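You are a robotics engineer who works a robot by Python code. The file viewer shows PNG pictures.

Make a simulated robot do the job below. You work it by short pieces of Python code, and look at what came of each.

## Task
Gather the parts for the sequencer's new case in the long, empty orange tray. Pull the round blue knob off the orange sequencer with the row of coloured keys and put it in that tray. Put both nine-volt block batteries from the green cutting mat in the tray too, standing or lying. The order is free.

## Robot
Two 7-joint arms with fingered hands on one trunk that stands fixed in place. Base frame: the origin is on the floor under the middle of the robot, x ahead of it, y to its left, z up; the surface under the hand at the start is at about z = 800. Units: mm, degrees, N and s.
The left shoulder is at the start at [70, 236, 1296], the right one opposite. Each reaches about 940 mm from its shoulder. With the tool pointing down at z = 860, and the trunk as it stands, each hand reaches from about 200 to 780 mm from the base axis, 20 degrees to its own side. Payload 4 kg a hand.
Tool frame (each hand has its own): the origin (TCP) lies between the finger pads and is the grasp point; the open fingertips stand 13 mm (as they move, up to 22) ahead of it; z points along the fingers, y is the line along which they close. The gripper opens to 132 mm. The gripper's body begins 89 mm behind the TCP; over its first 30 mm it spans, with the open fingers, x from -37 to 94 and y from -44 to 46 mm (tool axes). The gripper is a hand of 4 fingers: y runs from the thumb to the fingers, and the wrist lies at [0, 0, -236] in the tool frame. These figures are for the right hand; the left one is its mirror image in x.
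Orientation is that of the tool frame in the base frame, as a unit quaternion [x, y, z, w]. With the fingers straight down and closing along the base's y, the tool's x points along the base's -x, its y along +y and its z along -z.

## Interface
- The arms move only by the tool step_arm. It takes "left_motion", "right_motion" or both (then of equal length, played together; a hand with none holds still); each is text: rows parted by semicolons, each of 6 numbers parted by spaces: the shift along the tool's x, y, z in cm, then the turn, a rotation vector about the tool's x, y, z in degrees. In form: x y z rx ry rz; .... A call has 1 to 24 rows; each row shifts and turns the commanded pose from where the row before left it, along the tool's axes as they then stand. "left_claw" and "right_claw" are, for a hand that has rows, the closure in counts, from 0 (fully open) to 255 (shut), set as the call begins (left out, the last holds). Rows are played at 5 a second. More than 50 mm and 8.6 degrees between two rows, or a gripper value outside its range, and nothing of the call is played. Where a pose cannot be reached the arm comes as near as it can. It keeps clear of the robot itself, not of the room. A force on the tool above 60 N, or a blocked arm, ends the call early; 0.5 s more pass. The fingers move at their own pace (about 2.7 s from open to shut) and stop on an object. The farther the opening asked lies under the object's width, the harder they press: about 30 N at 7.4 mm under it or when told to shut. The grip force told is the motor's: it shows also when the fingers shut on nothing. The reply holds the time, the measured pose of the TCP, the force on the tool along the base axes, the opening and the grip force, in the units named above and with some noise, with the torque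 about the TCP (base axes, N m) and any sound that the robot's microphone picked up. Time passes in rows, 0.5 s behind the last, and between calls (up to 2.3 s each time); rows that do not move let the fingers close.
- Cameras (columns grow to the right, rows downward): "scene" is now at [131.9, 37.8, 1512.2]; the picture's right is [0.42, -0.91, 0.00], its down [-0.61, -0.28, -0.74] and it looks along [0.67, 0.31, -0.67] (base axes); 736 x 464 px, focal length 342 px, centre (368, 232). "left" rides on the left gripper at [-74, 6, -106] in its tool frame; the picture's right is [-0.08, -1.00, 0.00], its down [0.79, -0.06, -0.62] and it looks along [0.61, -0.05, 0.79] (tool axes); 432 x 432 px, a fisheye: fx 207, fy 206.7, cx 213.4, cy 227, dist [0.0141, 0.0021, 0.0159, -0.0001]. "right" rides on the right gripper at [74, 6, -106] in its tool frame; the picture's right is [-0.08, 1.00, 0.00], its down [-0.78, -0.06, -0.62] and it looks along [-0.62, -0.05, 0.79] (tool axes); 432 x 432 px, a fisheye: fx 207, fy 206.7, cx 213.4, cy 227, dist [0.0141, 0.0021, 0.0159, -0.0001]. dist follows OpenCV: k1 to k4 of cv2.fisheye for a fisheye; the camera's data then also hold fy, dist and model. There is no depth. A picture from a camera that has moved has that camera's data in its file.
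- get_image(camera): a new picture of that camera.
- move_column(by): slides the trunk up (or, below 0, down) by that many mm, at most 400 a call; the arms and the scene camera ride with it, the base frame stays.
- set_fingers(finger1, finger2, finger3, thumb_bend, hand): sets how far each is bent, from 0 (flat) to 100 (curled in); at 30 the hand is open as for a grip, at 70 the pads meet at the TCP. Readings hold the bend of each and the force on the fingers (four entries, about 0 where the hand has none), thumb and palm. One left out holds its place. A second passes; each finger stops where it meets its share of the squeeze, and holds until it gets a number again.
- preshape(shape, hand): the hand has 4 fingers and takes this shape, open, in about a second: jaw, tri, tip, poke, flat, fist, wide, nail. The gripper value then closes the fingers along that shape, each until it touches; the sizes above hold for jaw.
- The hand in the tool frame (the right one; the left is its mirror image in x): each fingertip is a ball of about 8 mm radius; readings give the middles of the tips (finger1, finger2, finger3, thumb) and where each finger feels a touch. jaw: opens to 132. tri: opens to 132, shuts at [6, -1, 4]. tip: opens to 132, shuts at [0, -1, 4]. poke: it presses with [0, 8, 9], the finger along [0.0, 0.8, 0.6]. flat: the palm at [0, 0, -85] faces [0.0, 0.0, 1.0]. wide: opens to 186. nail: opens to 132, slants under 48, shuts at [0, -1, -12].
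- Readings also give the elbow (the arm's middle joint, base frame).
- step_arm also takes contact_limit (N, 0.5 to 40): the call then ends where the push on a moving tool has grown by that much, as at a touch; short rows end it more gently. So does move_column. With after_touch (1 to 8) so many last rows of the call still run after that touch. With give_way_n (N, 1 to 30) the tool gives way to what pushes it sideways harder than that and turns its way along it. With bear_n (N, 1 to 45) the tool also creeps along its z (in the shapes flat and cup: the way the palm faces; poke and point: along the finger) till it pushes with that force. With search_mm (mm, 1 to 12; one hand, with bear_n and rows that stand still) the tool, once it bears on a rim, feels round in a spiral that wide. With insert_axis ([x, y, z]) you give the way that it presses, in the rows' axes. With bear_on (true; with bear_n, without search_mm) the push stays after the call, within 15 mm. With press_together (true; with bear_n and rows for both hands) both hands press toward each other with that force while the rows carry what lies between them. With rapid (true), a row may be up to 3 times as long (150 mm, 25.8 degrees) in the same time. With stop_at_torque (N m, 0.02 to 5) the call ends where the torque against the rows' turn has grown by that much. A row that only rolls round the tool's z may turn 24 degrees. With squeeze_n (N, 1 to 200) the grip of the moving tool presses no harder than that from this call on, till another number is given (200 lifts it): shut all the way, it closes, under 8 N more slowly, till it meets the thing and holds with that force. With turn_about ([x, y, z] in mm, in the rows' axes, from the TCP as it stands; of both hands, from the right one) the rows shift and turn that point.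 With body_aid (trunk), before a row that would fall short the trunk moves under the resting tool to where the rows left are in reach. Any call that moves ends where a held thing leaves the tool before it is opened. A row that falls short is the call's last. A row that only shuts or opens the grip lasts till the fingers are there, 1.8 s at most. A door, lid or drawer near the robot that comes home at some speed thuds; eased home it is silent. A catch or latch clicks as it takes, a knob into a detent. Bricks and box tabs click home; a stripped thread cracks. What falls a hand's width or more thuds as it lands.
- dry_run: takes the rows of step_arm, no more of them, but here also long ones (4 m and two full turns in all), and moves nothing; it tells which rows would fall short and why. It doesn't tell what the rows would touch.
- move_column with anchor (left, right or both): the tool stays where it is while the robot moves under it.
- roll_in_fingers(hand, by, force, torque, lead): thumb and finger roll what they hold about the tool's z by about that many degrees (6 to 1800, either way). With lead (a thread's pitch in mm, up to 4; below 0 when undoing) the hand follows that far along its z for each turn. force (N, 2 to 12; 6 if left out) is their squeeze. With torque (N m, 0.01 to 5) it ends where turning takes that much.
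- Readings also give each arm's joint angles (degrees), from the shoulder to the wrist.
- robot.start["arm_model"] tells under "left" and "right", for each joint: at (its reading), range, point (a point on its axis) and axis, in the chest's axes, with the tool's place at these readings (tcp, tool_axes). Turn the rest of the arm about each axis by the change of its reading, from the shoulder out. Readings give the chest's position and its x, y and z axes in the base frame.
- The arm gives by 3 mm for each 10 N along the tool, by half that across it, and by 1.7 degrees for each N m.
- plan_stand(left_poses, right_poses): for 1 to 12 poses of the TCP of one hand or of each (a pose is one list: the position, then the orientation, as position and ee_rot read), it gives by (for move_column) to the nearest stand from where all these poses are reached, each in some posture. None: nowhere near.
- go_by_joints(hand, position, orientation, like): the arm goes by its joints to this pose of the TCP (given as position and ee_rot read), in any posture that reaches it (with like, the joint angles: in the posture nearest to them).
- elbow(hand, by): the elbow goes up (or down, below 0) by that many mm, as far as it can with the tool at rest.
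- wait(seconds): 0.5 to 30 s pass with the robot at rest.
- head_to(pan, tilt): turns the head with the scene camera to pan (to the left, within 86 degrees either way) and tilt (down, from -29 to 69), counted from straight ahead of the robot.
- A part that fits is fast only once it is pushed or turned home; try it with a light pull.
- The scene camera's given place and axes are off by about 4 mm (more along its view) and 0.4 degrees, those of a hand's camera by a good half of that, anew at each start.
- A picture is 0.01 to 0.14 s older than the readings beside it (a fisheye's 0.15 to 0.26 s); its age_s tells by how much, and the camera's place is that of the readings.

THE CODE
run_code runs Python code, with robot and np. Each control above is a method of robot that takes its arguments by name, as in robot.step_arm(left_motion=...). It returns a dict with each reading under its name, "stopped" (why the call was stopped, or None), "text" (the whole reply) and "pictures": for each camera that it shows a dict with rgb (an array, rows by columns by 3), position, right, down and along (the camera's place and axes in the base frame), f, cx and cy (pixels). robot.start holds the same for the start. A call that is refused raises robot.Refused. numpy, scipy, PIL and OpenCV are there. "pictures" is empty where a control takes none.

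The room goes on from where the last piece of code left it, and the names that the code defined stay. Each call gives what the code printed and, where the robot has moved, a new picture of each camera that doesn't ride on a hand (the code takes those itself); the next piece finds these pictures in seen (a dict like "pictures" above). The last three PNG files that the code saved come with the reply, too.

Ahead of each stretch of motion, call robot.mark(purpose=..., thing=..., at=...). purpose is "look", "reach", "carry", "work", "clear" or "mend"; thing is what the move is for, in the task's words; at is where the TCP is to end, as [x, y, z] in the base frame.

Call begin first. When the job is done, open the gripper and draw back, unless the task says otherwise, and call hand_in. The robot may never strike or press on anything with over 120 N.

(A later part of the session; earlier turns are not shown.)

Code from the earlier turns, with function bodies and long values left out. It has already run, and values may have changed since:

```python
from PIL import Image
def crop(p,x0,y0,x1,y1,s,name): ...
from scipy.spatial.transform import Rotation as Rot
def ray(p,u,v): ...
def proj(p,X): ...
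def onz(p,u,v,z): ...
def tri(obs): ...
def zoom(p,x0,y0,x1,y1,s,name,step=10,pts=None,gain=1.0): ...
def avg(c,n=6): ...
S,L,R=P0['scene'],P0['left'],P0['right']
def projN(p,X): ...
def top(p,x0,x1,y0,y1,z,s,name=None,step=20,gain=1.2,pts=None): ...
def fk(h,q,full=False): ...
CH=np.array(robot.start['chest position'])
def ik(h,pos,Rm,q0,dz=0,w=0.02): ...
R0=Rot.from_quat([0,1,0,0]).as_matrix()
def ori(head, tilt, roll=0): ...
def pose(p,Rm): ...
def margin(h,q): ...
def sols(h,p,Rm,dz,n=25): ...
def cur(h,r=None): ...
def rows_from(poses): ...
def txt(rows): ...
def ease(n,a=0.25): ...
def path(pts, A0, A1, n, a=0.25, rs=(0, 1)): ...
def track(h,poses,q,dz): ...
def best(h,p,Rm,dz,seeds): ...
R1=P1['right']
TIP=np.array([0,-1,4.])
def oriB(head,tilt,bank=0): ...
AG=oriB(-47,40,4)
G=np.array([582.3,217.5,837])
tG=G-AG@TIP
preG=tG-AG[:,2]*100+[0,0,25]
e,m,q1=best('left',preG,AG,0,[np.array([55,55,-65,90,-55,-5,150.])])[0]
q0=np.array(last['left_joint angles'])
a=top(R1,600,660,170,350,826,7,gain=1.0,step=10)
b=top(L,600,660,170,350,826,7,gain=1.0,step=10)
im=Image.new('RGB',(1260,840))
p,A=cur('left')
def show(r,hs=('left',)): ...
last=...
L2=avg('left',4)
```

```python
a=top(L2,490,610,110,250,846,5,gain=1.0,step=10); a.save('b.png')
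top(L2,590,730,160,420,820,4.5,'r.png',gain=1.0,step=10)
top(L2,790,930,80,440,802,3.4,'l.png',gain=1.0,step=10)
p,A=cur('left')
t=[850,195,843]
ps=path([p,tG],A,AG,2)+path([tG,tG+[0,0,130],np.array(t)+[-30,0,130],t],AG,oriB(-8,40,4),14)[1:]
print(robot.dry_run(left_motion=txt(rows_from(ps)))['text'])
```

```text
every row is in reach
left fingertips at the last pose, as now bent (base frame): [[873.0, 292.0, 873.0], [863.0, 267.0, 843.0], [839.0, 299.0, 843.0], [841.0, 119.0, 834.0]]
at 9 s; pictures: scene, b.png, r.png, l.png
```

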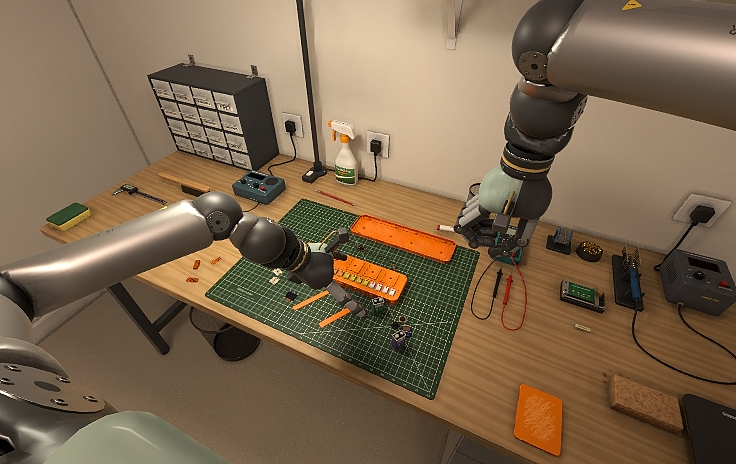

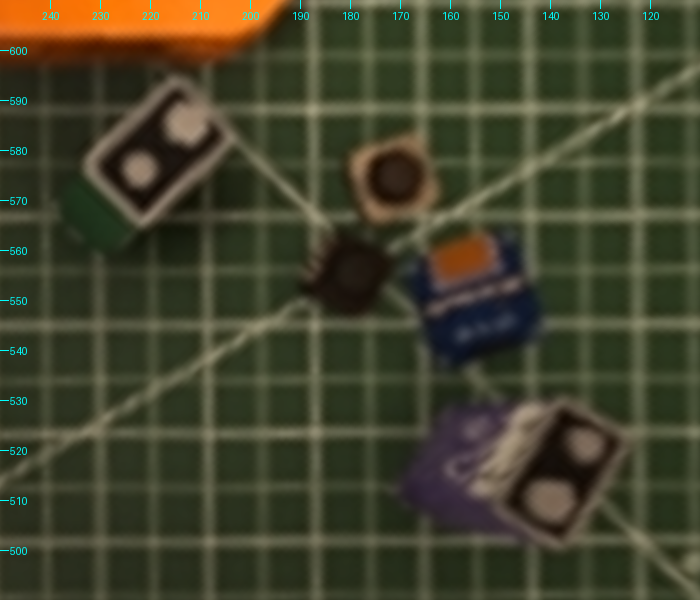

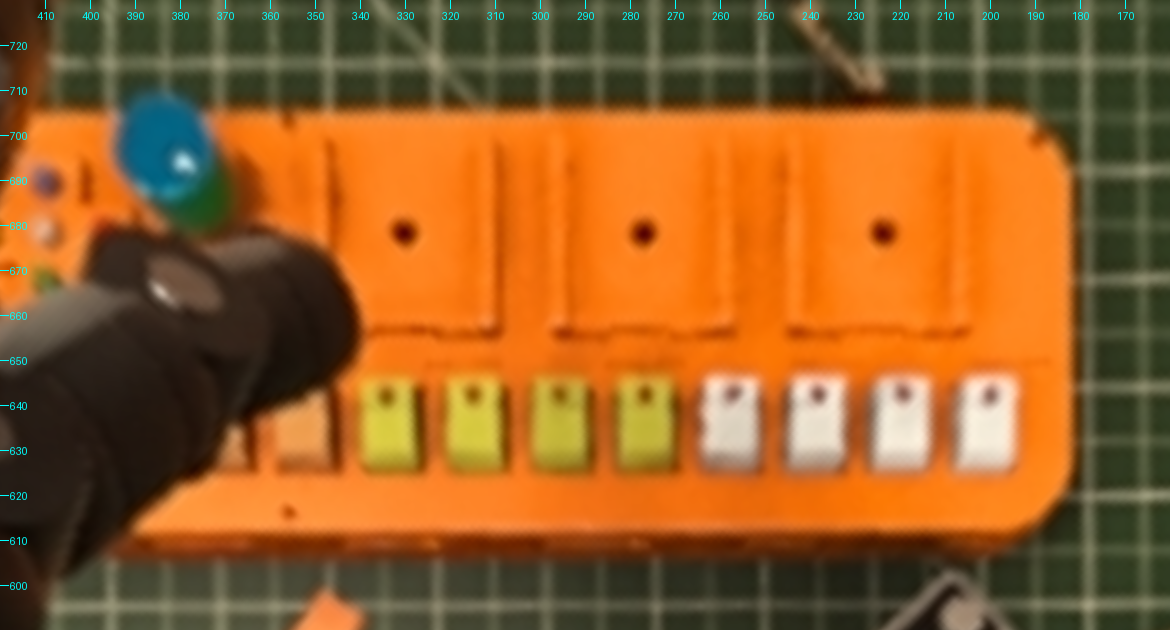

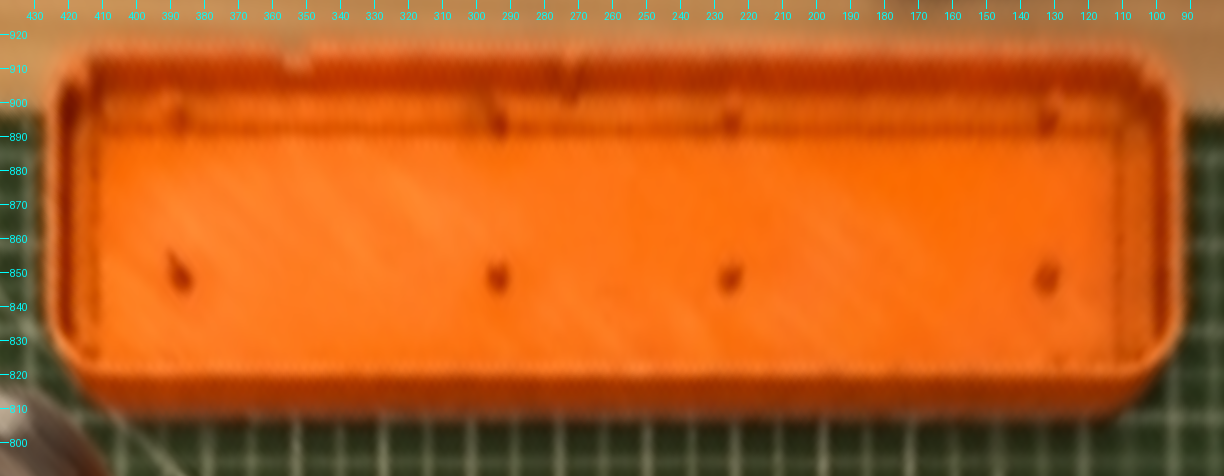

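```python
CMD={}
def go(h,ps,**kw):
    global last
    rows=rows_from(ps)
    assert np.linalg.norm(rows[:,:3],axis=1).max()<=5 and np.linalg.norm(rows[:,3:],axis=1).max()<=8.6,(np.linalg.norm(rows[:,:3],axis=1).max(),np.linalg.norm(rows[:,3:],axis=1).max())
    last=robot.step_arm(**{h+'_motion':txt(rows)},**kw); CMD[h]=ps[-1]
    show(last,(h,)); print('   aim',ps[-1][0]); return last
G=np.array([581,218,836.5]); tG=G-AG@TIP
go('left',path([preG,tG-AG[:,2]*45,tG],AG,AG,10,a=0.35),left_claw=170)
L3=avg('left',3)
zoom(L3,130,130,310,290,6,'l.png',step=10,gain=1.2,pts=[[581,218,846]]+[cur('left')[0]+cur('left')[1]@np.array(v) for v in last['left_fingertips']])
```

```text
t 11.8 stopped: None
left [578.6, 220.0, 837.4] F [0.4, 0.4, -0.3] T [-0.03, 0.02, -0.02] gap 44.1 grip 0.1 ff [0.0, 0.0, 0.1, 0.1, 0.1, 0.0]
   tips [[-22.5, 101.6, -12.2], [0.0, 28.0, 4.9], [22.8, 102.4, -12.1], [0.4, -34.6, 3.6]] q [22.1, 51.5, -36.2, 100.6, -46.8, -19.9, 140.5]
  > left joints allow a turn about the tool's z of: [330.0, -60.0]
   chest z 1295.6
   aim [579.8 220.4 839.6]
at 12 s; pictures: scene, l.png
```

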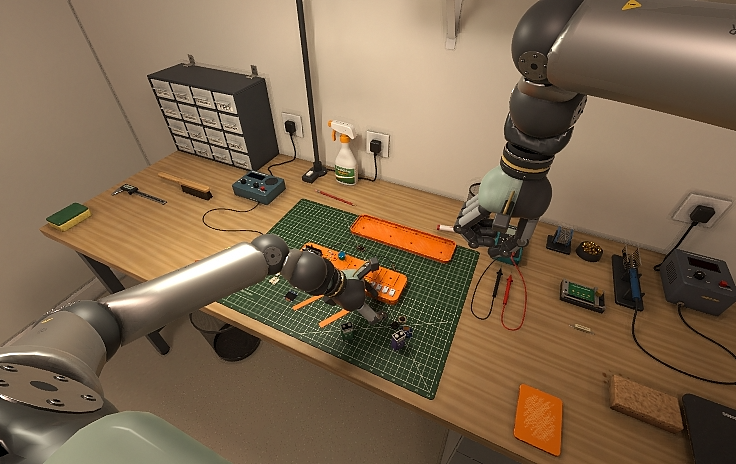

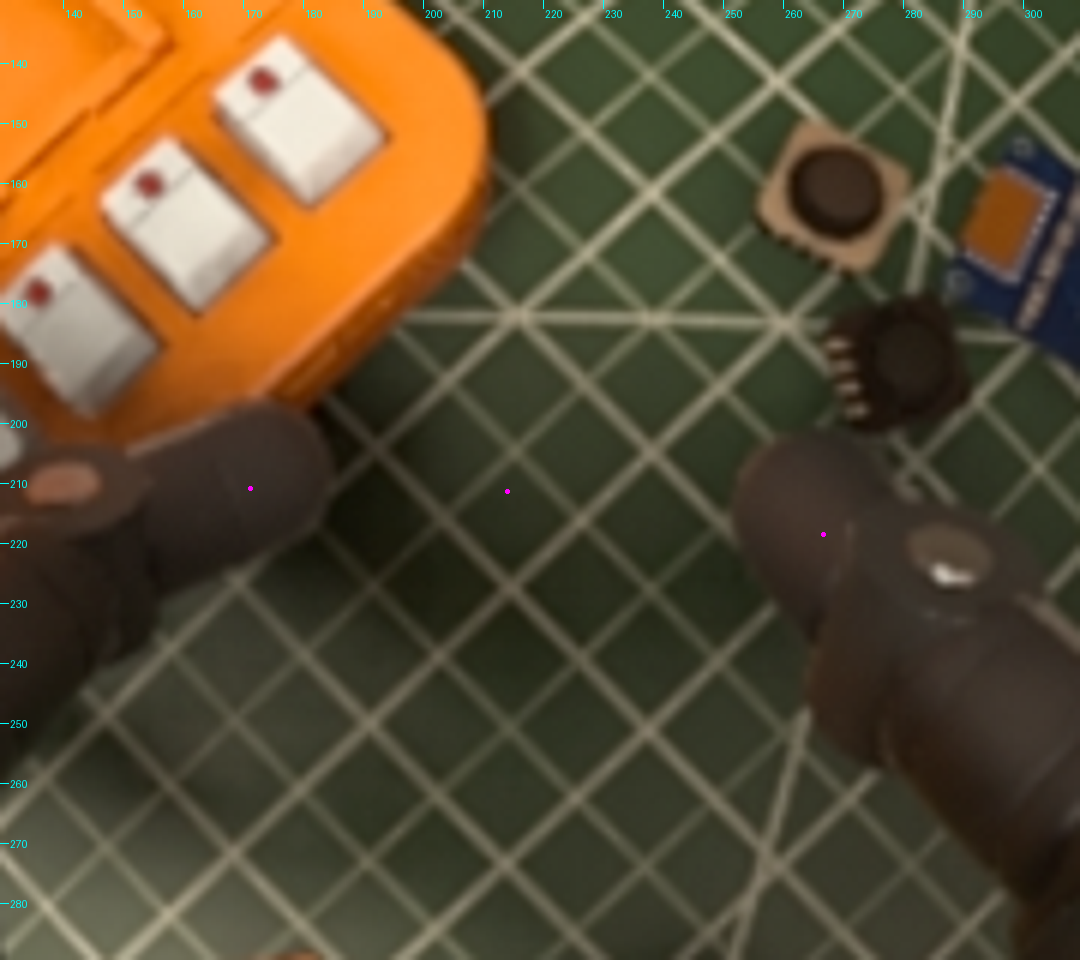

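```python
print(last['text'])
S3=avg('scene',4); L3=avg('left',3); R3=avg('right',3)
zoom(S3,300,260,430,370,9,'s.png',gain=1.3)
zoom(L3,0,0,432,432,2.4,'l.png',step=50,gain=1.3)
zoom(R3,255,55,405,170,8,'r.png',gain=1.3)
```

```text
t: 11.8
left_position: [578.6, 220.0, 837.4]
left_ee_rot: [0.385, 0.857, -0.105, 0.326]
left_wrist_force: [0.4, 0.4, -0.3]
left_wrist_torque: [-0.03, 0.02, -0.02]
left_finger_gap: 44.1
left_gripper_force: 0.1
left_shape: tip
left_bend: [1.0, 58.0, 1.0, 55.0]
left_finger forces: [0.0, 0.0, 0.1, 0.1, 0.1, 0.0]
left_fingertips: [[-22.5, 101.6, -12.2], [0.0, 28.0, 4.9], [22.8, 102.4, -12.1], [0.4, -34.6, 3.6]]
left_joint angles: [22.1, 51.5, -36.2, 100.6, -46.8, -19.9, 140.5]
left_elbow: [180.5, 497.9, 1091.8]
right_position: [559.5, 14.3, 1123.5]
right_ee_rot: [0.0, 1.0, 0.0, -0.001]
right_wrist_force: [0.0, 0.2, 0.2]
right_wrist_torque: [0.01, 0.0, 0.0]
right_finger_gap: 0.0
right_gripper_force: 0.0
right_shape: poke
right_bend: [81.0, 80.0, 81.0, 34.0]
right_finger forces: [0.0, 0.1, 0.0, 0.0, 0.1, 0.0]
right_fingertips: [[22.7, 11.2, -33.6], [0.6, 10.7, -32.6], [-23.3, 11.7, -33.2], [-0.8, 0.3, 3.8]]
right_joint angles: [116.4, 2.7, -105.3, 75.0, -83.8, 28.9, 70.3]
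right_elbow: [386.7, -224.0, 1444.1]
left joints allow a turn about the tool's z of: [330.0, -60.0]
trunk travel left (down, up): [-775.0, 165.0]
chest position: [4.6, 1.8, 1295.6]
chest axes: [[1.0, 0.0, -0.0037], [0.0, 1.0, -0.0015], [0.0037, 0.0015, 1.0]]
head pan, tilt: [24.7, 42.2]
at 12 s; pictures: s.png, l.png, r.png
```

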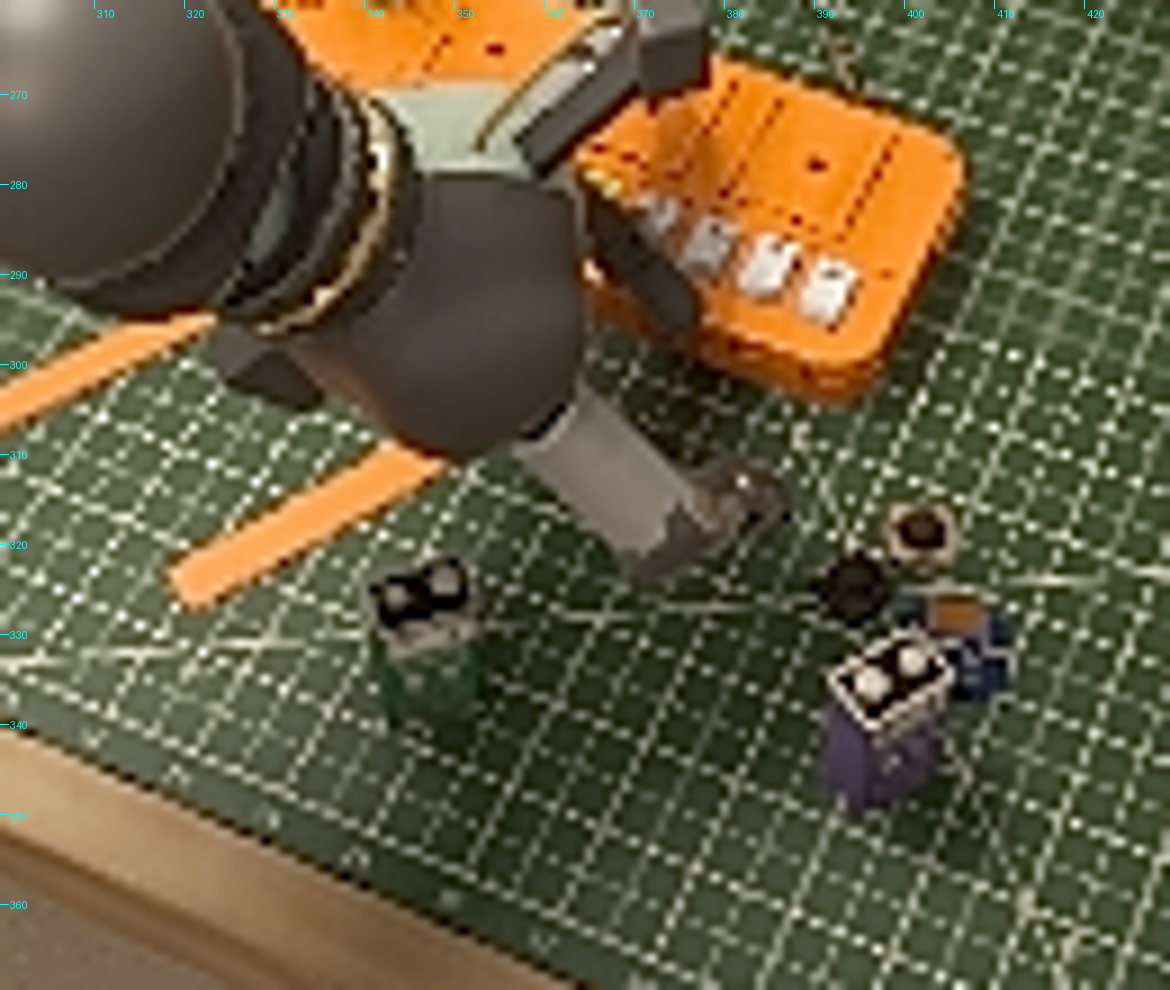

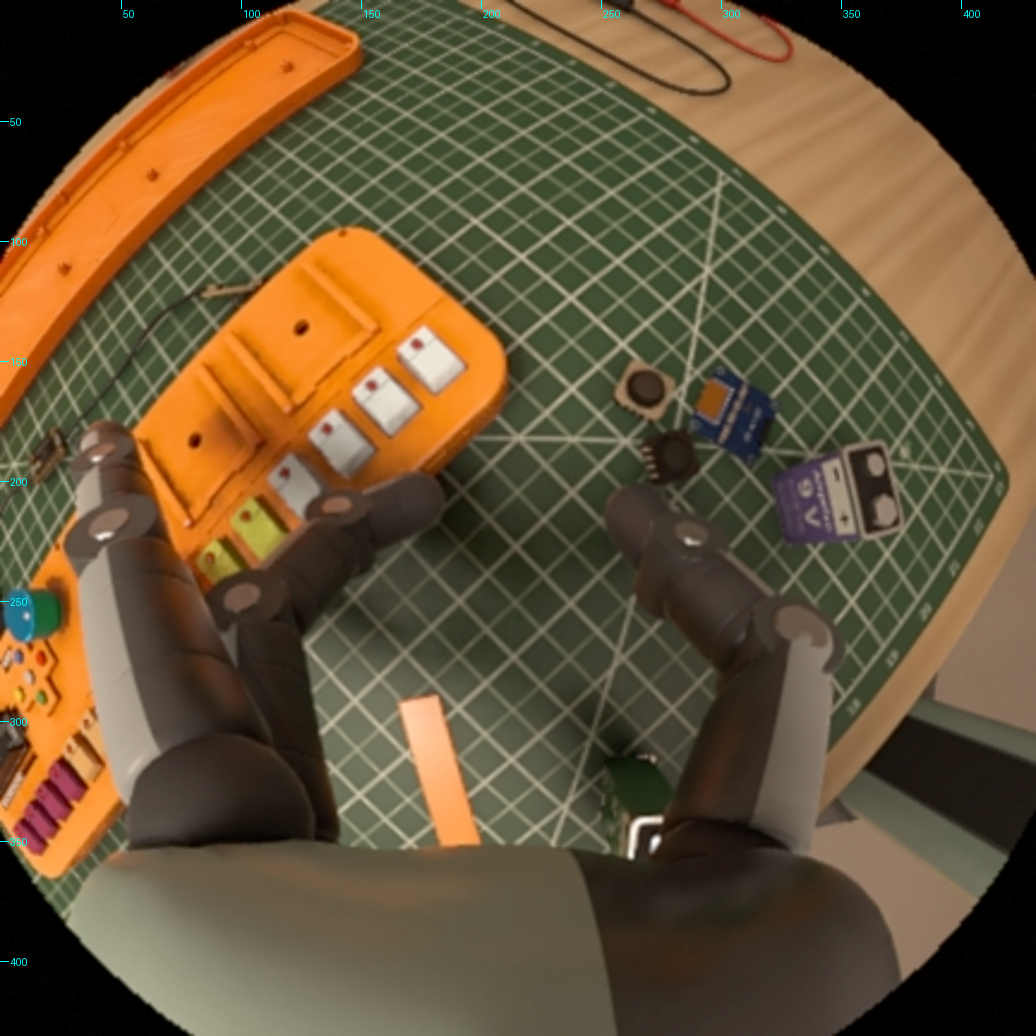

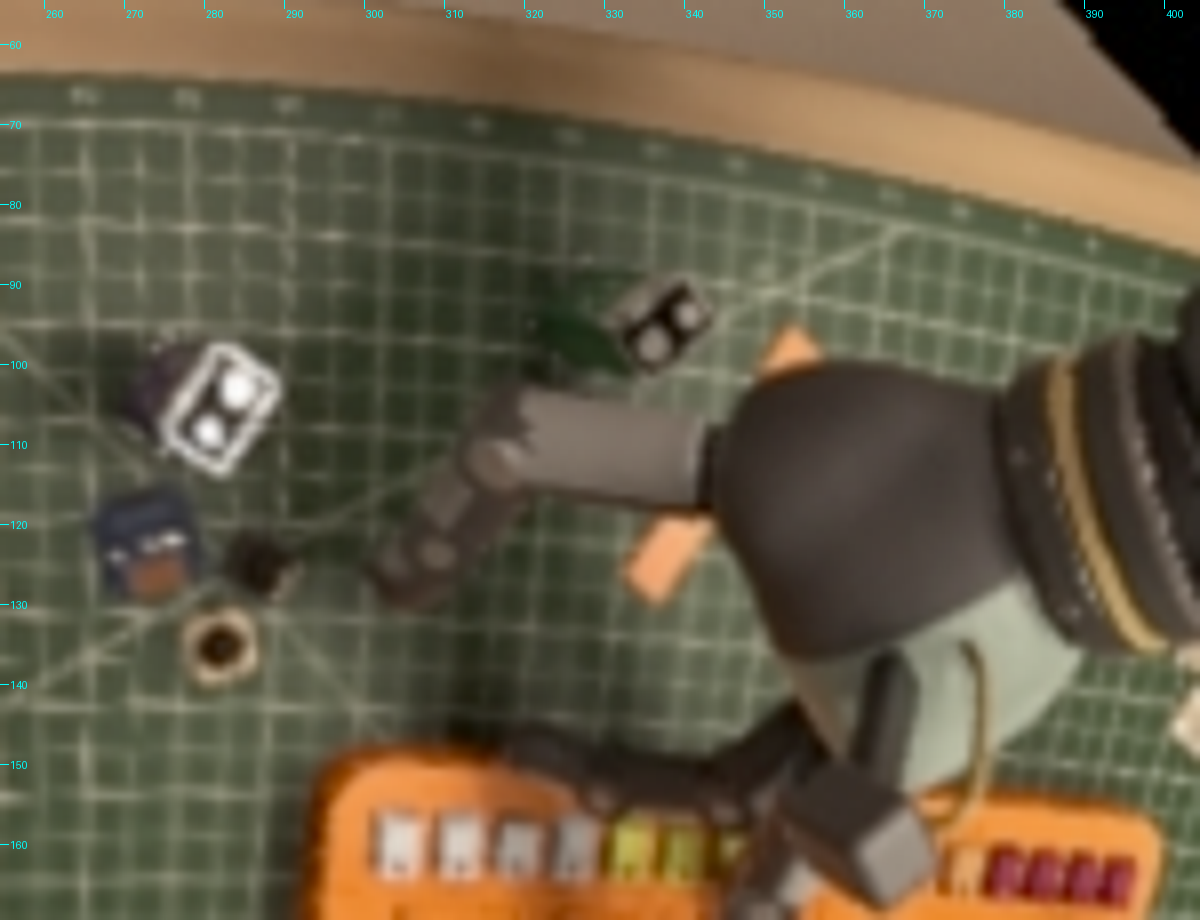

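```python
print(tri([(S3,343.7,325.7),(R3,340.5,93.75)]),tri([(S3,348.9,323.8),(R3,336.1,97.75)]))
print(onz(R3,340.5,93.75,847.5),onz(R3,336.1,97.75,847.5))
a=top(R3,450,550,110,290,846,5,gain=1.3,step=10); b=top(L3,450,550,110,290,846,5,gain=1.3,step=10)
im=Image.new('RGB',(900,1000)); im.paste(a,(0,0)); im.paste(b,(0,500)); im.save('b.png')
p,A=cur('left')
def in_tool(pic,u,v,x,p,A):
    o,d=ray(pic,u,v); o=A.T@(o-p); d=A.T@d; return o+d*(x-o[0])/d[0]
for n,(u,v) in dict(thd=(288,222),thm=(334,258),fd=(140,210),fm=(100,248)).items(): print(n,in_tool(L3,u,v,-10,p,A))
for n,(u,v) in dict(sd=(42,188),sm=(46,219)).items(): print(n,in_tool(L3,u,v,-33,p,A))
print(A.T@(L3['position']-p))
```

```text
(array([487.3, 258.3, 849.9]), [array([0.7, 1.2]), array([1.4, 0.8])]) (array([496.4, 249.9, 849.5]), [array([0.8, 1.3]), array([1.5, 0.9])])
[486.1 256.5 847.5] [495.  247.5 847.5]
thd [-10.  -41.5 -13.4]
thm [-10.  -59.7 -41.8]
fd [-10.   43.3 -10.5]
fm [-10.   54.3 -43. ]
sd [-33.   92.8 -27.2]
sm [-33.   68.9 -52.8]
[ -74.7    6.6 -105. ]
at 12 s; pictures: b.png
```

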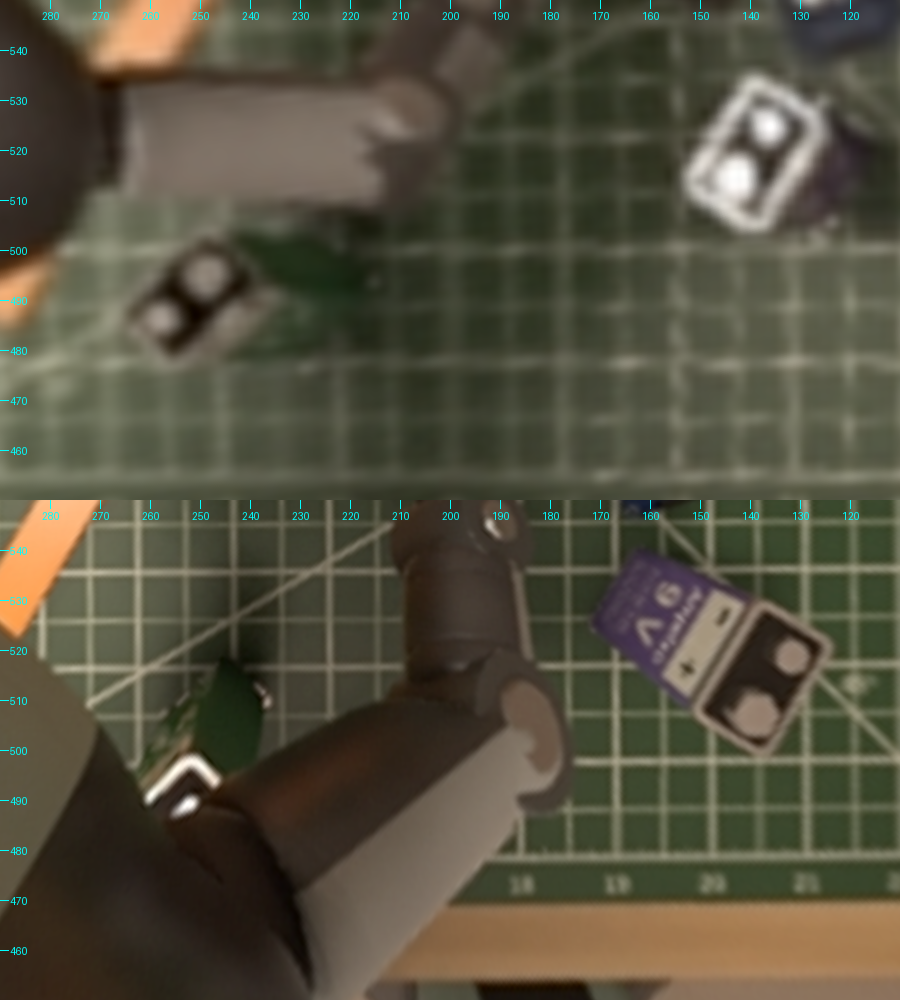

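```python
def handpts(gap=44):
    g=gap/2
    ch=[([[0,g+6,5],[0,g+21,-10],[0,g*.4+46,-43],[0,32,-88]],10),([[0,-g-12,4],[0,-g-20,-13],[0,-g*.4-51,-42],[0,-35,-88]],11)]
    for x in (-23,23): ch.append(([[x,102,-12],[x,93,-27],[x,69,-53],[x,32,-88]],10))
    out=[]
    for c,rad in ch:
        c=np.array(c,float)
        for i in range(3):
            for t in np.linspace(0,1,5): out.append(np.r_[c[i]*(1-t)+c[i+1]*t, 8+(rad-8)*min(1,i+t)])
    for x in np.linspace(-27,27,4):
        for y in np.linspace(-35,36,5):
            for z in (-99,-130): out.append([x,y,z,10])
    out.append([-78,6,-108,20]); out.append([0,0,-180,42]); out.append([0,0,-236,50])
    return np.array(out)
def boxd(X,c,half,hd):
    Rz=Rot.from_euler('z',hd,degrees=True).as_matrix(); d=np.abs((X-c)@Rz)-half
    return np.linalg.norm(np.maximum(d,0),axis=1)+np.minimum(d.max(1),0)
OB={'green':([489.5,252.5,824],[13.3,8.8,24.5],-45),'purple':([517,138.5,824],[13.3,8.8,24.5],-33),'seq':([658,338,810],[47,157,11],0),'keys':([635,338,823],[11,146,4],0),'board':([675,460,830],[18,35,12],0),'knob':([684,371,830],[10,10,11],0),'mat':([700,300,795],[300,500,6],0)}
def clear(ps,gap=44,hp=None):
    H=handpts(gap) if hp is None else hp; res={}
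    for k,(c,half,hd) in OB.items():
        res[k]=[int(np.min(boxd(p+H[:,:3]@A.T,np.array(c),np.array(half),hd)-H[:,3])) for p,A in ps]
    for k,v in res.items(): print('  %7s'%k,v)
AG2=oriB(-45,40,0)
G=np.array([489.5,252.5,836.]); tG=G-AG2@np.array([0,-2,4.])
p,A=cur('left')
ps=path([p,p+[-25,15,45],tG+[0,0,62],tG],A,AG2,10,a=0.3)
clear(ps); print(np.array([q for q,_ in ps]).round())
print(robot.dry_run(left_motion=txt(rows_from(ps)))['text'])
q=track('left',ps[::3],last['left_joint angles'],0)
```

```text
green [34, 35, 36, 34, 31, 27, 21, 17, 14, 13, 13]
   purple [35, 38, 42, 47, 53, 59, 68, 75, 78, 80, 80]
      seq [9, 15, 23, 32, 42, 52, 61, 65, 64, 56, 51]
     keys [4, 9, 17, 27, 41, 54, 65, 72, 68, 62, 58]
    board [110, 109, 108, 107, 110, 115, 121, 126, 129, 130, 130]
     knob [57, 57, 60, 67, 78, 91, 105, 111, 110, 108, 107]
      mat [22, 28, 37, 47, 57, 64, 65, 57, 42, 31, 24]
[[579. 220. 837.]
 [575. 222. 843.]
 [569. 225. 851.]
 [559. 230. 862.]
 [545. 236. 871.]
 [529. 242. 877.]
 [513. 248. 878.]
 [498. 253. 870.]
 [491. 255. 857.]
 [489. 256. 846.]
 [489. 256. 839.]]
every row is in reach
left fingertips at the last pose, as now bent (base frame): [[570.0, 321.0, 865.0], [513.0, 274.0, 838.0], [545.0, 346.0, 836.0], [468.0, 231.0, 838.0]]
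   [579. 220. 837.] 0 0 [22, 51, -36, 100, -47, -20, 140]
   [559. 230. 862.] 0 0 [20, 56, -34, 106, -49, -18, 145]
   [513. 248. 878.] 0 0 [13, 65, -31, 115, -45, -15, 151]
   [489. 256. 846.] 0 0 [7, 66, -31, 114, -38, -14, 148]
at 12 s; pictures: scene
```

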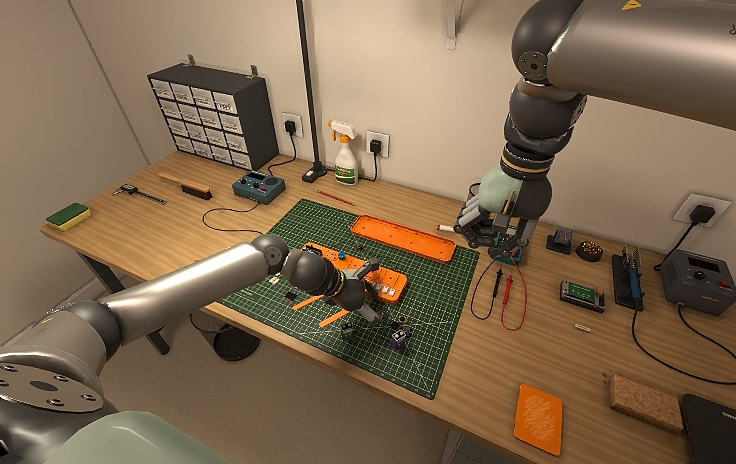

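```python
robot.mark(purpose='reach',thing='green nine-volt battery',at=tG.round().tolist())
go('left',ps)
def tipsW(h='left'):
    p,A=cur(h); return [p+A@np.array(v) for v in last[h+'_fingertips']]
L4=avg('left',3)
zoom(L4,130,130,310,290,6,'l.png',step=10,gain=1.3,pts=[[489.5,252.5,846]]+tipsW())
print(tipsW())
```

```text
t 14.3 stopped: None
left [490.3, 256.2, 841.8] F [0.0, 0.6, 0.8] T [-0.03, 0.01, 0.03] gap 43.2 grip 0.0 ff [0.0, 0.0, 0.0, 0.0, 0.0, 0.0]
   tips [[-22.5, 101.6, -12.2], [0.3, 28.9, 6.2], [22.8, 102.4, -12.1], [-0.3, -31.8, 3.9]] q [5.2, 66.3, -30.6, 114.0, -37.7, -13.8, 146.7]
  > left joints allow a turn about the tool's z of: [320.0, -40.0]
   chest z 1297.1
   aim [489.1 255.7 839.1]
[array([568.8, 321.4, 865.8]), array([513.4, 273.9, 836.9]), array([545. , 346.4, 836.5]), array([469.7, 231.8, 839. ])]
at 14 s; pictures: scene, l.png
```

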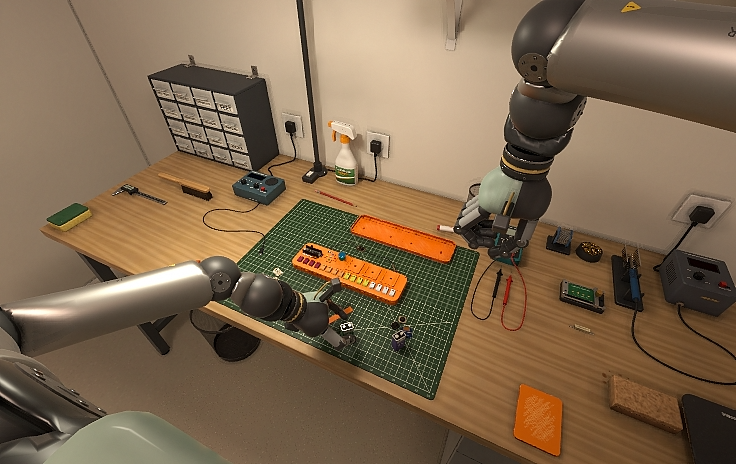

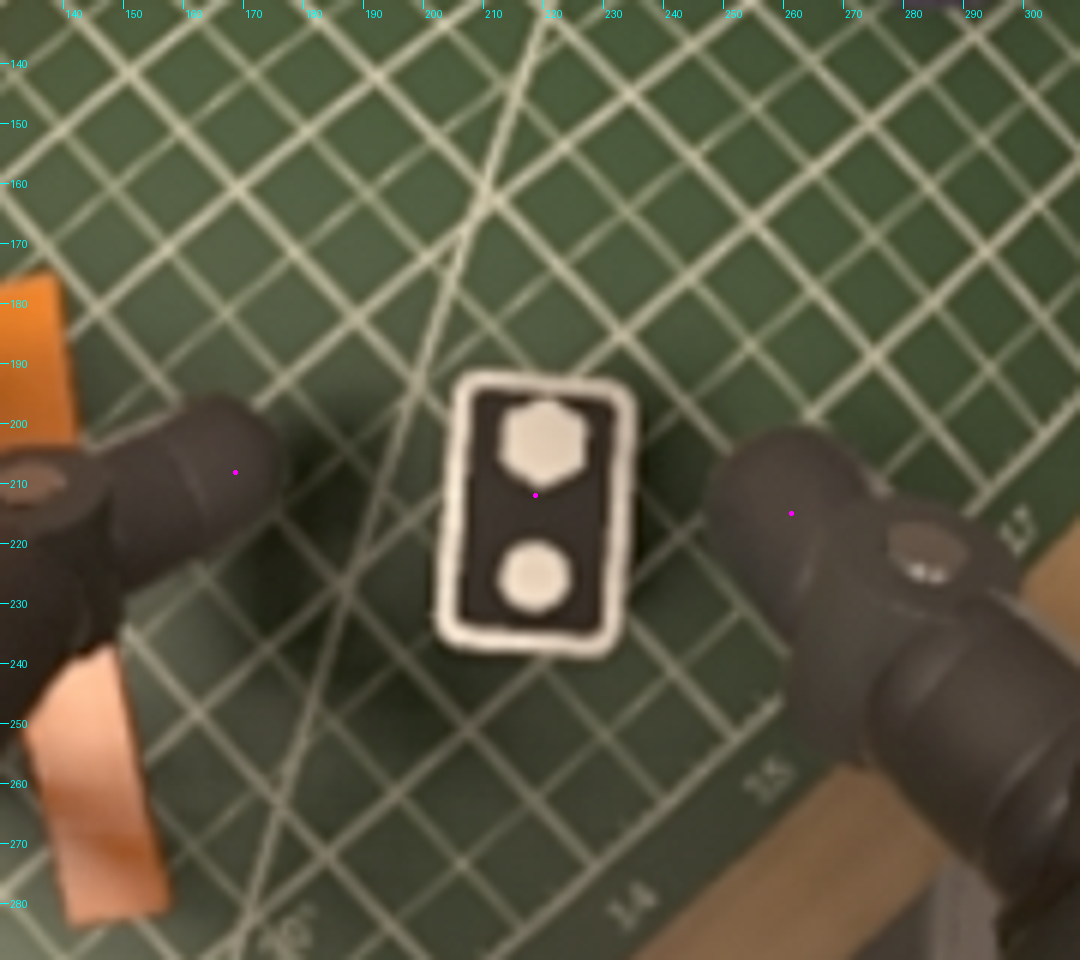

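```python
p,A=cur('left')
hd=np.array([np.cos(np.radians(-45)),np.sin(np.radians(-45)),0])
p1=p-2.8*hd-2.0*A[:,1]+[0,0,-3.5]
go('left',[(p,A),(p1,A),(p1,A),(p1,A),(p1,A),(p1,A)],left_claw=255,squeeze_n=12)
L5=avg('left',3)
zoom(L5,130,130,310,290,6,'l.png',step=10,gain=1.3,pts=tipsW())
print(tipsW())
```

```text
t 15.8 stopped: None
left [486.8, 257.2, 838.1] F [0.4, -1.2, 0.5] T [-0.01, 0.02, 0.0] gap 10.8 grip 11.7 ff [0.0, 2.7, 0.1, 0.0, 2.8, 0.0]
   tips [[-22.6, 102.1, -10.5], [-0.4, 11.7, 6.4], [23.3, 102.1, -10.9], [0.3, -18.5, 3.8]] q [4.5, 66.4, -30.7, 114.1, -36.9, -13.8, 146.3]
  > left_touch: [-, [0.4, 5.9, 6.3], -, [0.3, -10.6, 4.0]]
  > left joints allow a turn about the tool's z of: [320.0, -40.0]
   chest z 1297.1
   aim [486.9 256.8 838.3]
[array([566.4, 321.9, 860.9]), array([498.2, 262.3, 833.5]), array([541.5, 346.9, 831.6]), array([475.3, 242.6, 835. ])]
at 16 s; pictures: scene, l.png
```

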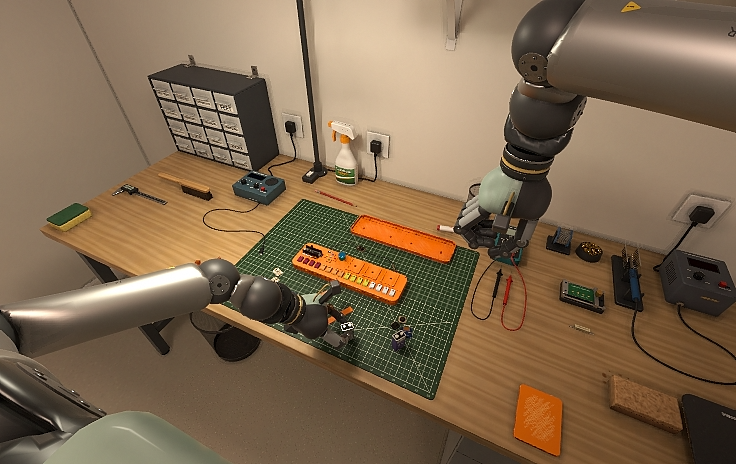

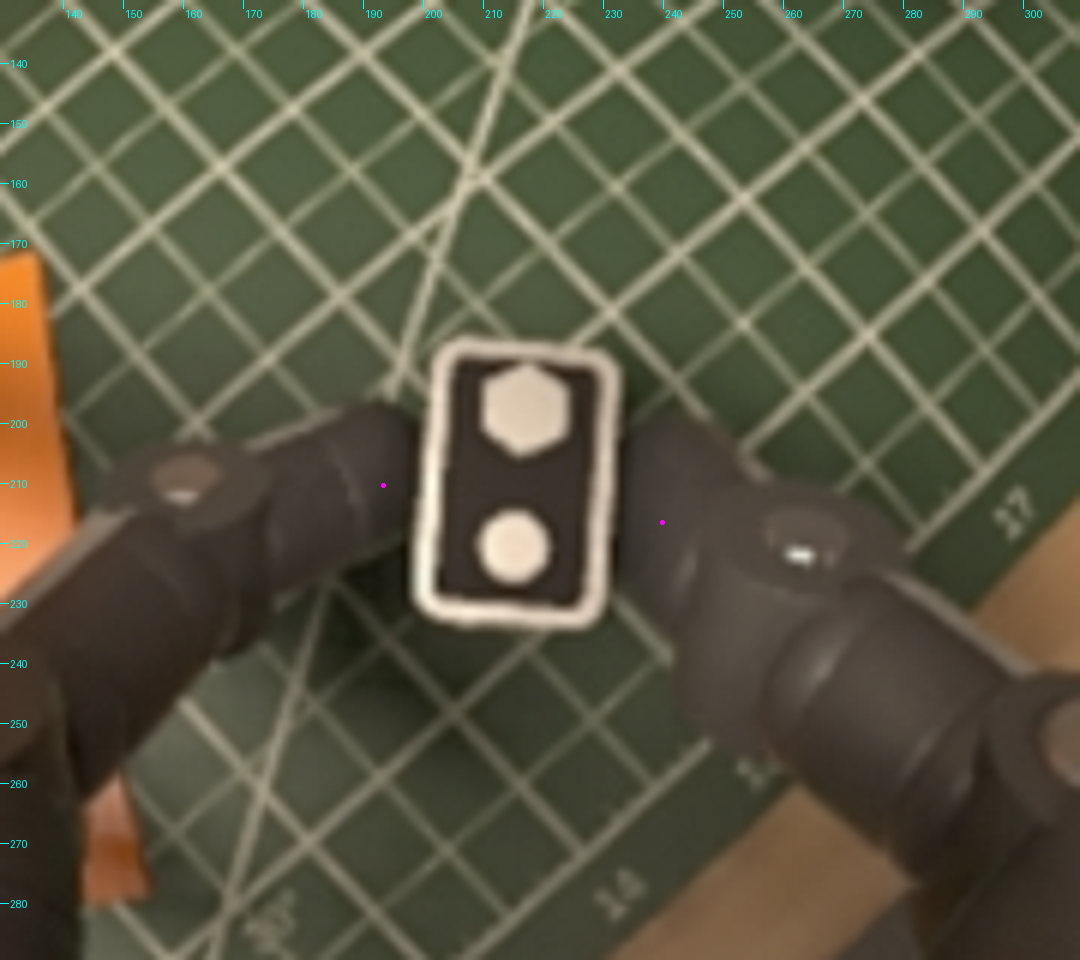

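```python
zpick=cur('left')[0][2]
del OB['green']; OB['tray']=([856,260,807],[47,157,8],0)
AT=oriB(-10,40,0)
p,A=cur('left')
tT=np.array([852,181,zpick+13])
ps=path([p,p+[0,0,120],tT+[-10,0,125],tT],A,AT,18,a=0.3,rs=(0.08,0.85))
clear(ps,17); print(np.array([q for q,_ in ps]).round().T)
d=robot.dry_run(left_motion=txt(rows_from(ps)))['text']; print(d)
if d.startswith('every row'):
    robot.mark(purpose='carry',thing='green nine-volt battery',at=[852,181,round(zpick+3)])
    go('left',ps,squeeze_n=20)
    L6=avg('left',3)
    zoom(L6,60,80,370,330,3.6,'l.png',step=20,gain=1.0,pts=tipsW())
```

```text
purple [87, 86, 84, 82, 82, 88, 101, 114, 127, 142, 161, 178, 191, 205, 215, 220, 222, 215, 209]
      seq [53, 59, 65, 68, 72, 77, 86, 94, 99, 101, 102, 103, 108, 116, 119, 121, 114, 105, 97]
     keys [59, 65, 71, 74, 75, 76, 80, 88, 94, 99, 108, 122, 138, 150, 150, 149, 145, 140, 136]
    board [130, 130, 128, 125, 121, 117, 115, 117, 122, 128, 134, 143, 154, 166, 177, 186, 191, 193, 193]
     knob [108, 110, 111, 111, 109, 100, 91, 86, 86, 90, 94, 102, 114, 126, 136, 145, 150, 151, 151]
      mat [23, 33, 47, 64, 80, 94, 106, 114, 119, 121, 121, 119, 113, 103, 91, 76, 60, 46, 36]
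     tray [239, 240, 240, 236, 229, 218, 204, 190, 175, 159, 141, 124, 108, 91, 77, 62, 46, 32, 22]
[[487. 488. 492. 502. 520. 544. 573. 604. 635. 666. 698. 730. 761. 791.
  816. 834. 845. 850. 852.]
 [257. 257. 256. 254. 250. 245. 239. 232. 226. 219. 212. 206. 199. 193.
  188. 184. 182. 181. 181.]
 [838. 848. 862. 879. 895. 909. 921. 929. 934. 937. 937. 934. 928. 918.
  906. 891. 875. 861. 851.]]
every row is in reach
left fingertips at the last pose, as now bent (base frame): [[881.0, 279.0, 872.0], [858.0, 192.0, 845.0], [846.0, 285.0, 843.0], [852.0, 162.0, 846.0]]
t 20.0 stopped: None
left [853.3, 180.1, 847.8] F [-0.3, -0.1, -0.5] T [0.0, 0.0, 0.0] gap 13.2 grip 19.6 ff [0.0, 17.5, 0.0, 0.0, 17.5, 0.0]
   tips [[-22.2, 87.1, 0.0], [-0.1, 10.2, 4.8], [23.1, 87.6, 0.1], [0.1, -17.3, 2.9]] q [55.5, 11.5, -38.8, 35.8, -29.1, -33.6, 137.4]
  > left_touch: [-, [0.1, 5.8, 5.6], -, [0.4, -10.6, 3.8]]
  > left joints allow a turn about the tool's z of: [360.0, -230.0]
   chest z 1295.9
   aim [852.  181.  851.1]
at 20 s; pictures: scene, l.png
```

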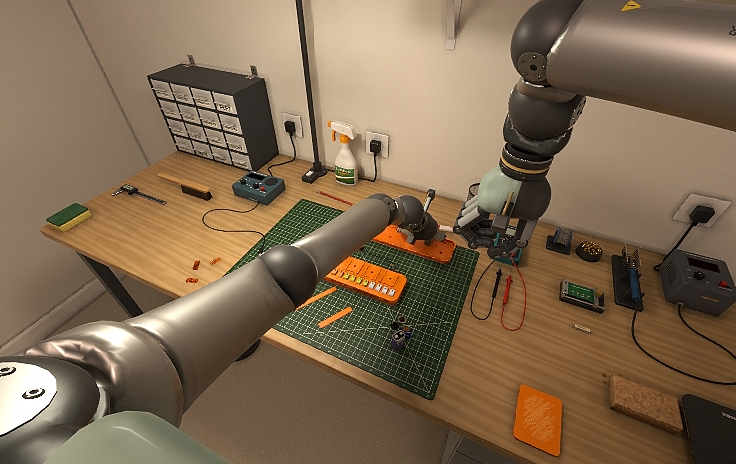

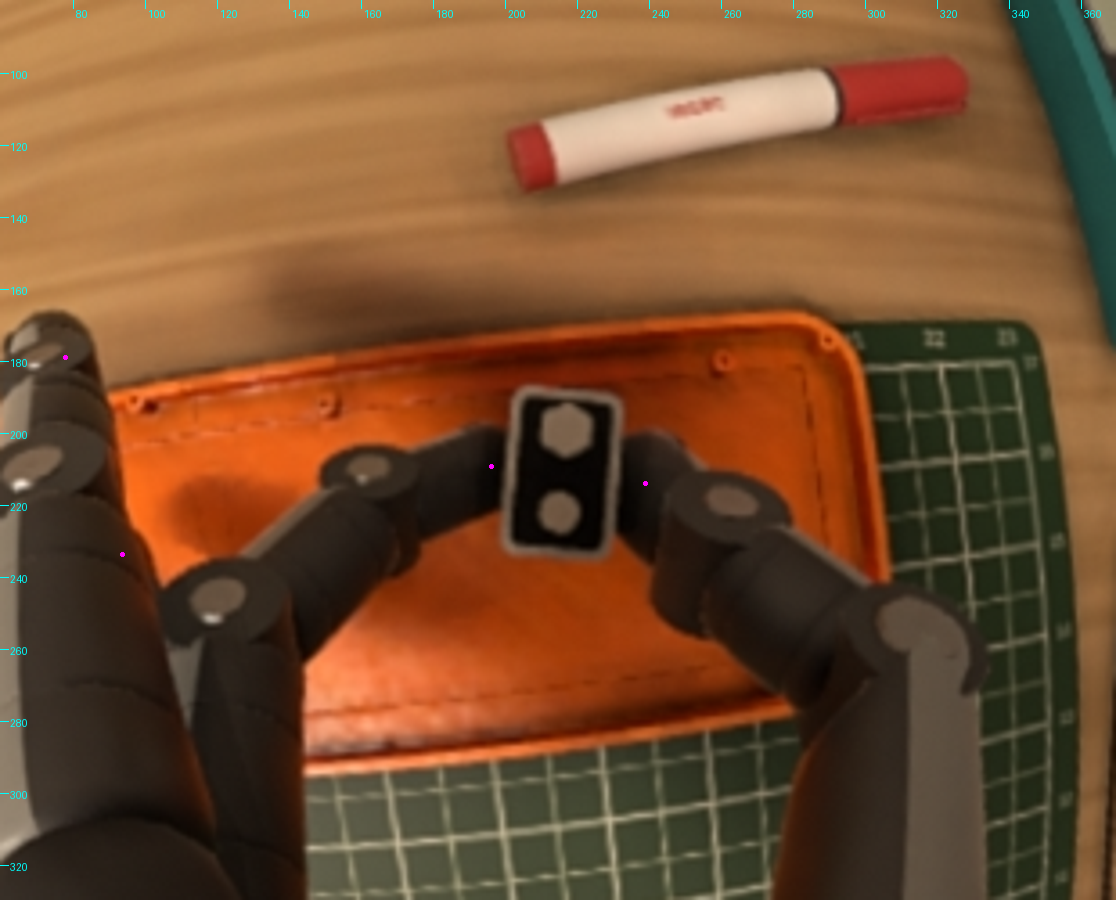

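```python
p,A=cur('left')
ps=[(p+[0,0,-2.5*i],A) for i in range(7)]
go('left',ps,contact_limit=2.5)
```

```text
t 21.6 stopped: stopped in row 5 (left hand): the force on the tool changed by as much as was asked; the commanded pose now lies on the row's line, as far along as the tool got
left [853.9, 180.2, 841.3] F [0.1, 0.3, 0.8] T [0.0, -0.03, -0.01] gap 13.2 grip 20.2 ff [0.0, 17.7, 0.1, 0.0, 17.9, 0.0]
   tips [[-22.2, 87.1, 0.0], [-0.1, 10.2, 4.8], [23.1, 87.6, 0.1], [0.1, -17.3, 2.9]] q [55.8, 10.6, -38.8, 33.7, -28.0, -32.6, 136.2]
  > left_touch: [-, [-0.4, 6.3, 4.7], -, [0.3, -11.1, 2.7]]
  > left joints allow a turn about the tool's z of: [360.0, -230.0]
  > stopped in row 5 (left hand): the force on the tool changed by as much as was asked; the commanded pose now lies on the row's line, as far along as the tool got
   chest z 1295.9
   aim [853.3 180.1 832.8]
at 22 s; pictures: scene
```

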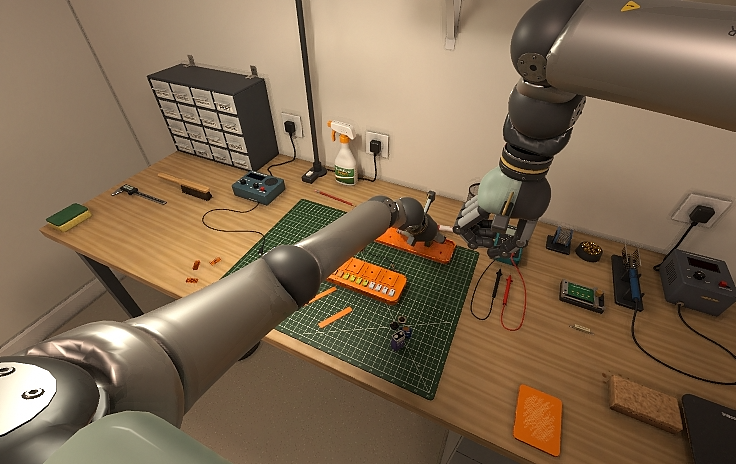

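```python
p,A=cur('left'); zset=p[2]
OB['green']=([855,177,827],[13.3,8.8,24.5],-10)
e=p+[-35,0,55]
ps=[(p,A)]*4+path([p,p+[-3,0,28],e],A,A,5,a=0.3)
clear(ps[4:])
robot.mark(purpose='clear',thing='green nine-volt battery',at=e.round().tolist())
go('left',ps,left_claw=168)
L7=avg('left',2); R7=avg('right',3)
zoom(L7,60,60,370,310,3.2,'l.png',step=20,gain=1.0)
top(R7,470,570,90,200,846,6,'r.png',gain=1.2,step=10,pts=[[518.5,139]])
```

```text
purple [204, 209, 216, 217, 213, 211]
      seq [91, 96, 106, 114, 115, 114]
     keys [131, 136, 140, 142, 144, 145]
    board [194, 194, 191, 187, 183, 181]
     knob [151, 151, 149, 145, 140, 138]
      mat [26, 34, 49, 63, 75, 81]
     tray [12, 20, 35, 49, 61, 67]
    green [14, 13, 14, 22, 33, 40]
t 24.9 stopped: None
left [817.0, 179.9, 897.2] F [0.0, -0.1, 0.1] T [-0.05, 0.0, -0.04] gap 45.7 grip 0.1 ff [0.1, 0.0, 0.0, 0.0, 0.1, 0.0]
   tips [[-23.3, 103.7, -11.5], [0.2, 30.5, 4.9], [23.8, 102.8, -12.6], [-0.3, -32.9, 3.0]] q [48.6, 18.0, -33.2, 59.1, -38.2, -46.4, 145.8]
  > left joints allow a turn about the tool's z of: [360.0, -120.0]
   chest z 1295.9
   aim [818.9 180.2 896.3]
at 25 s; pictures: scene, l.png, r.png
```

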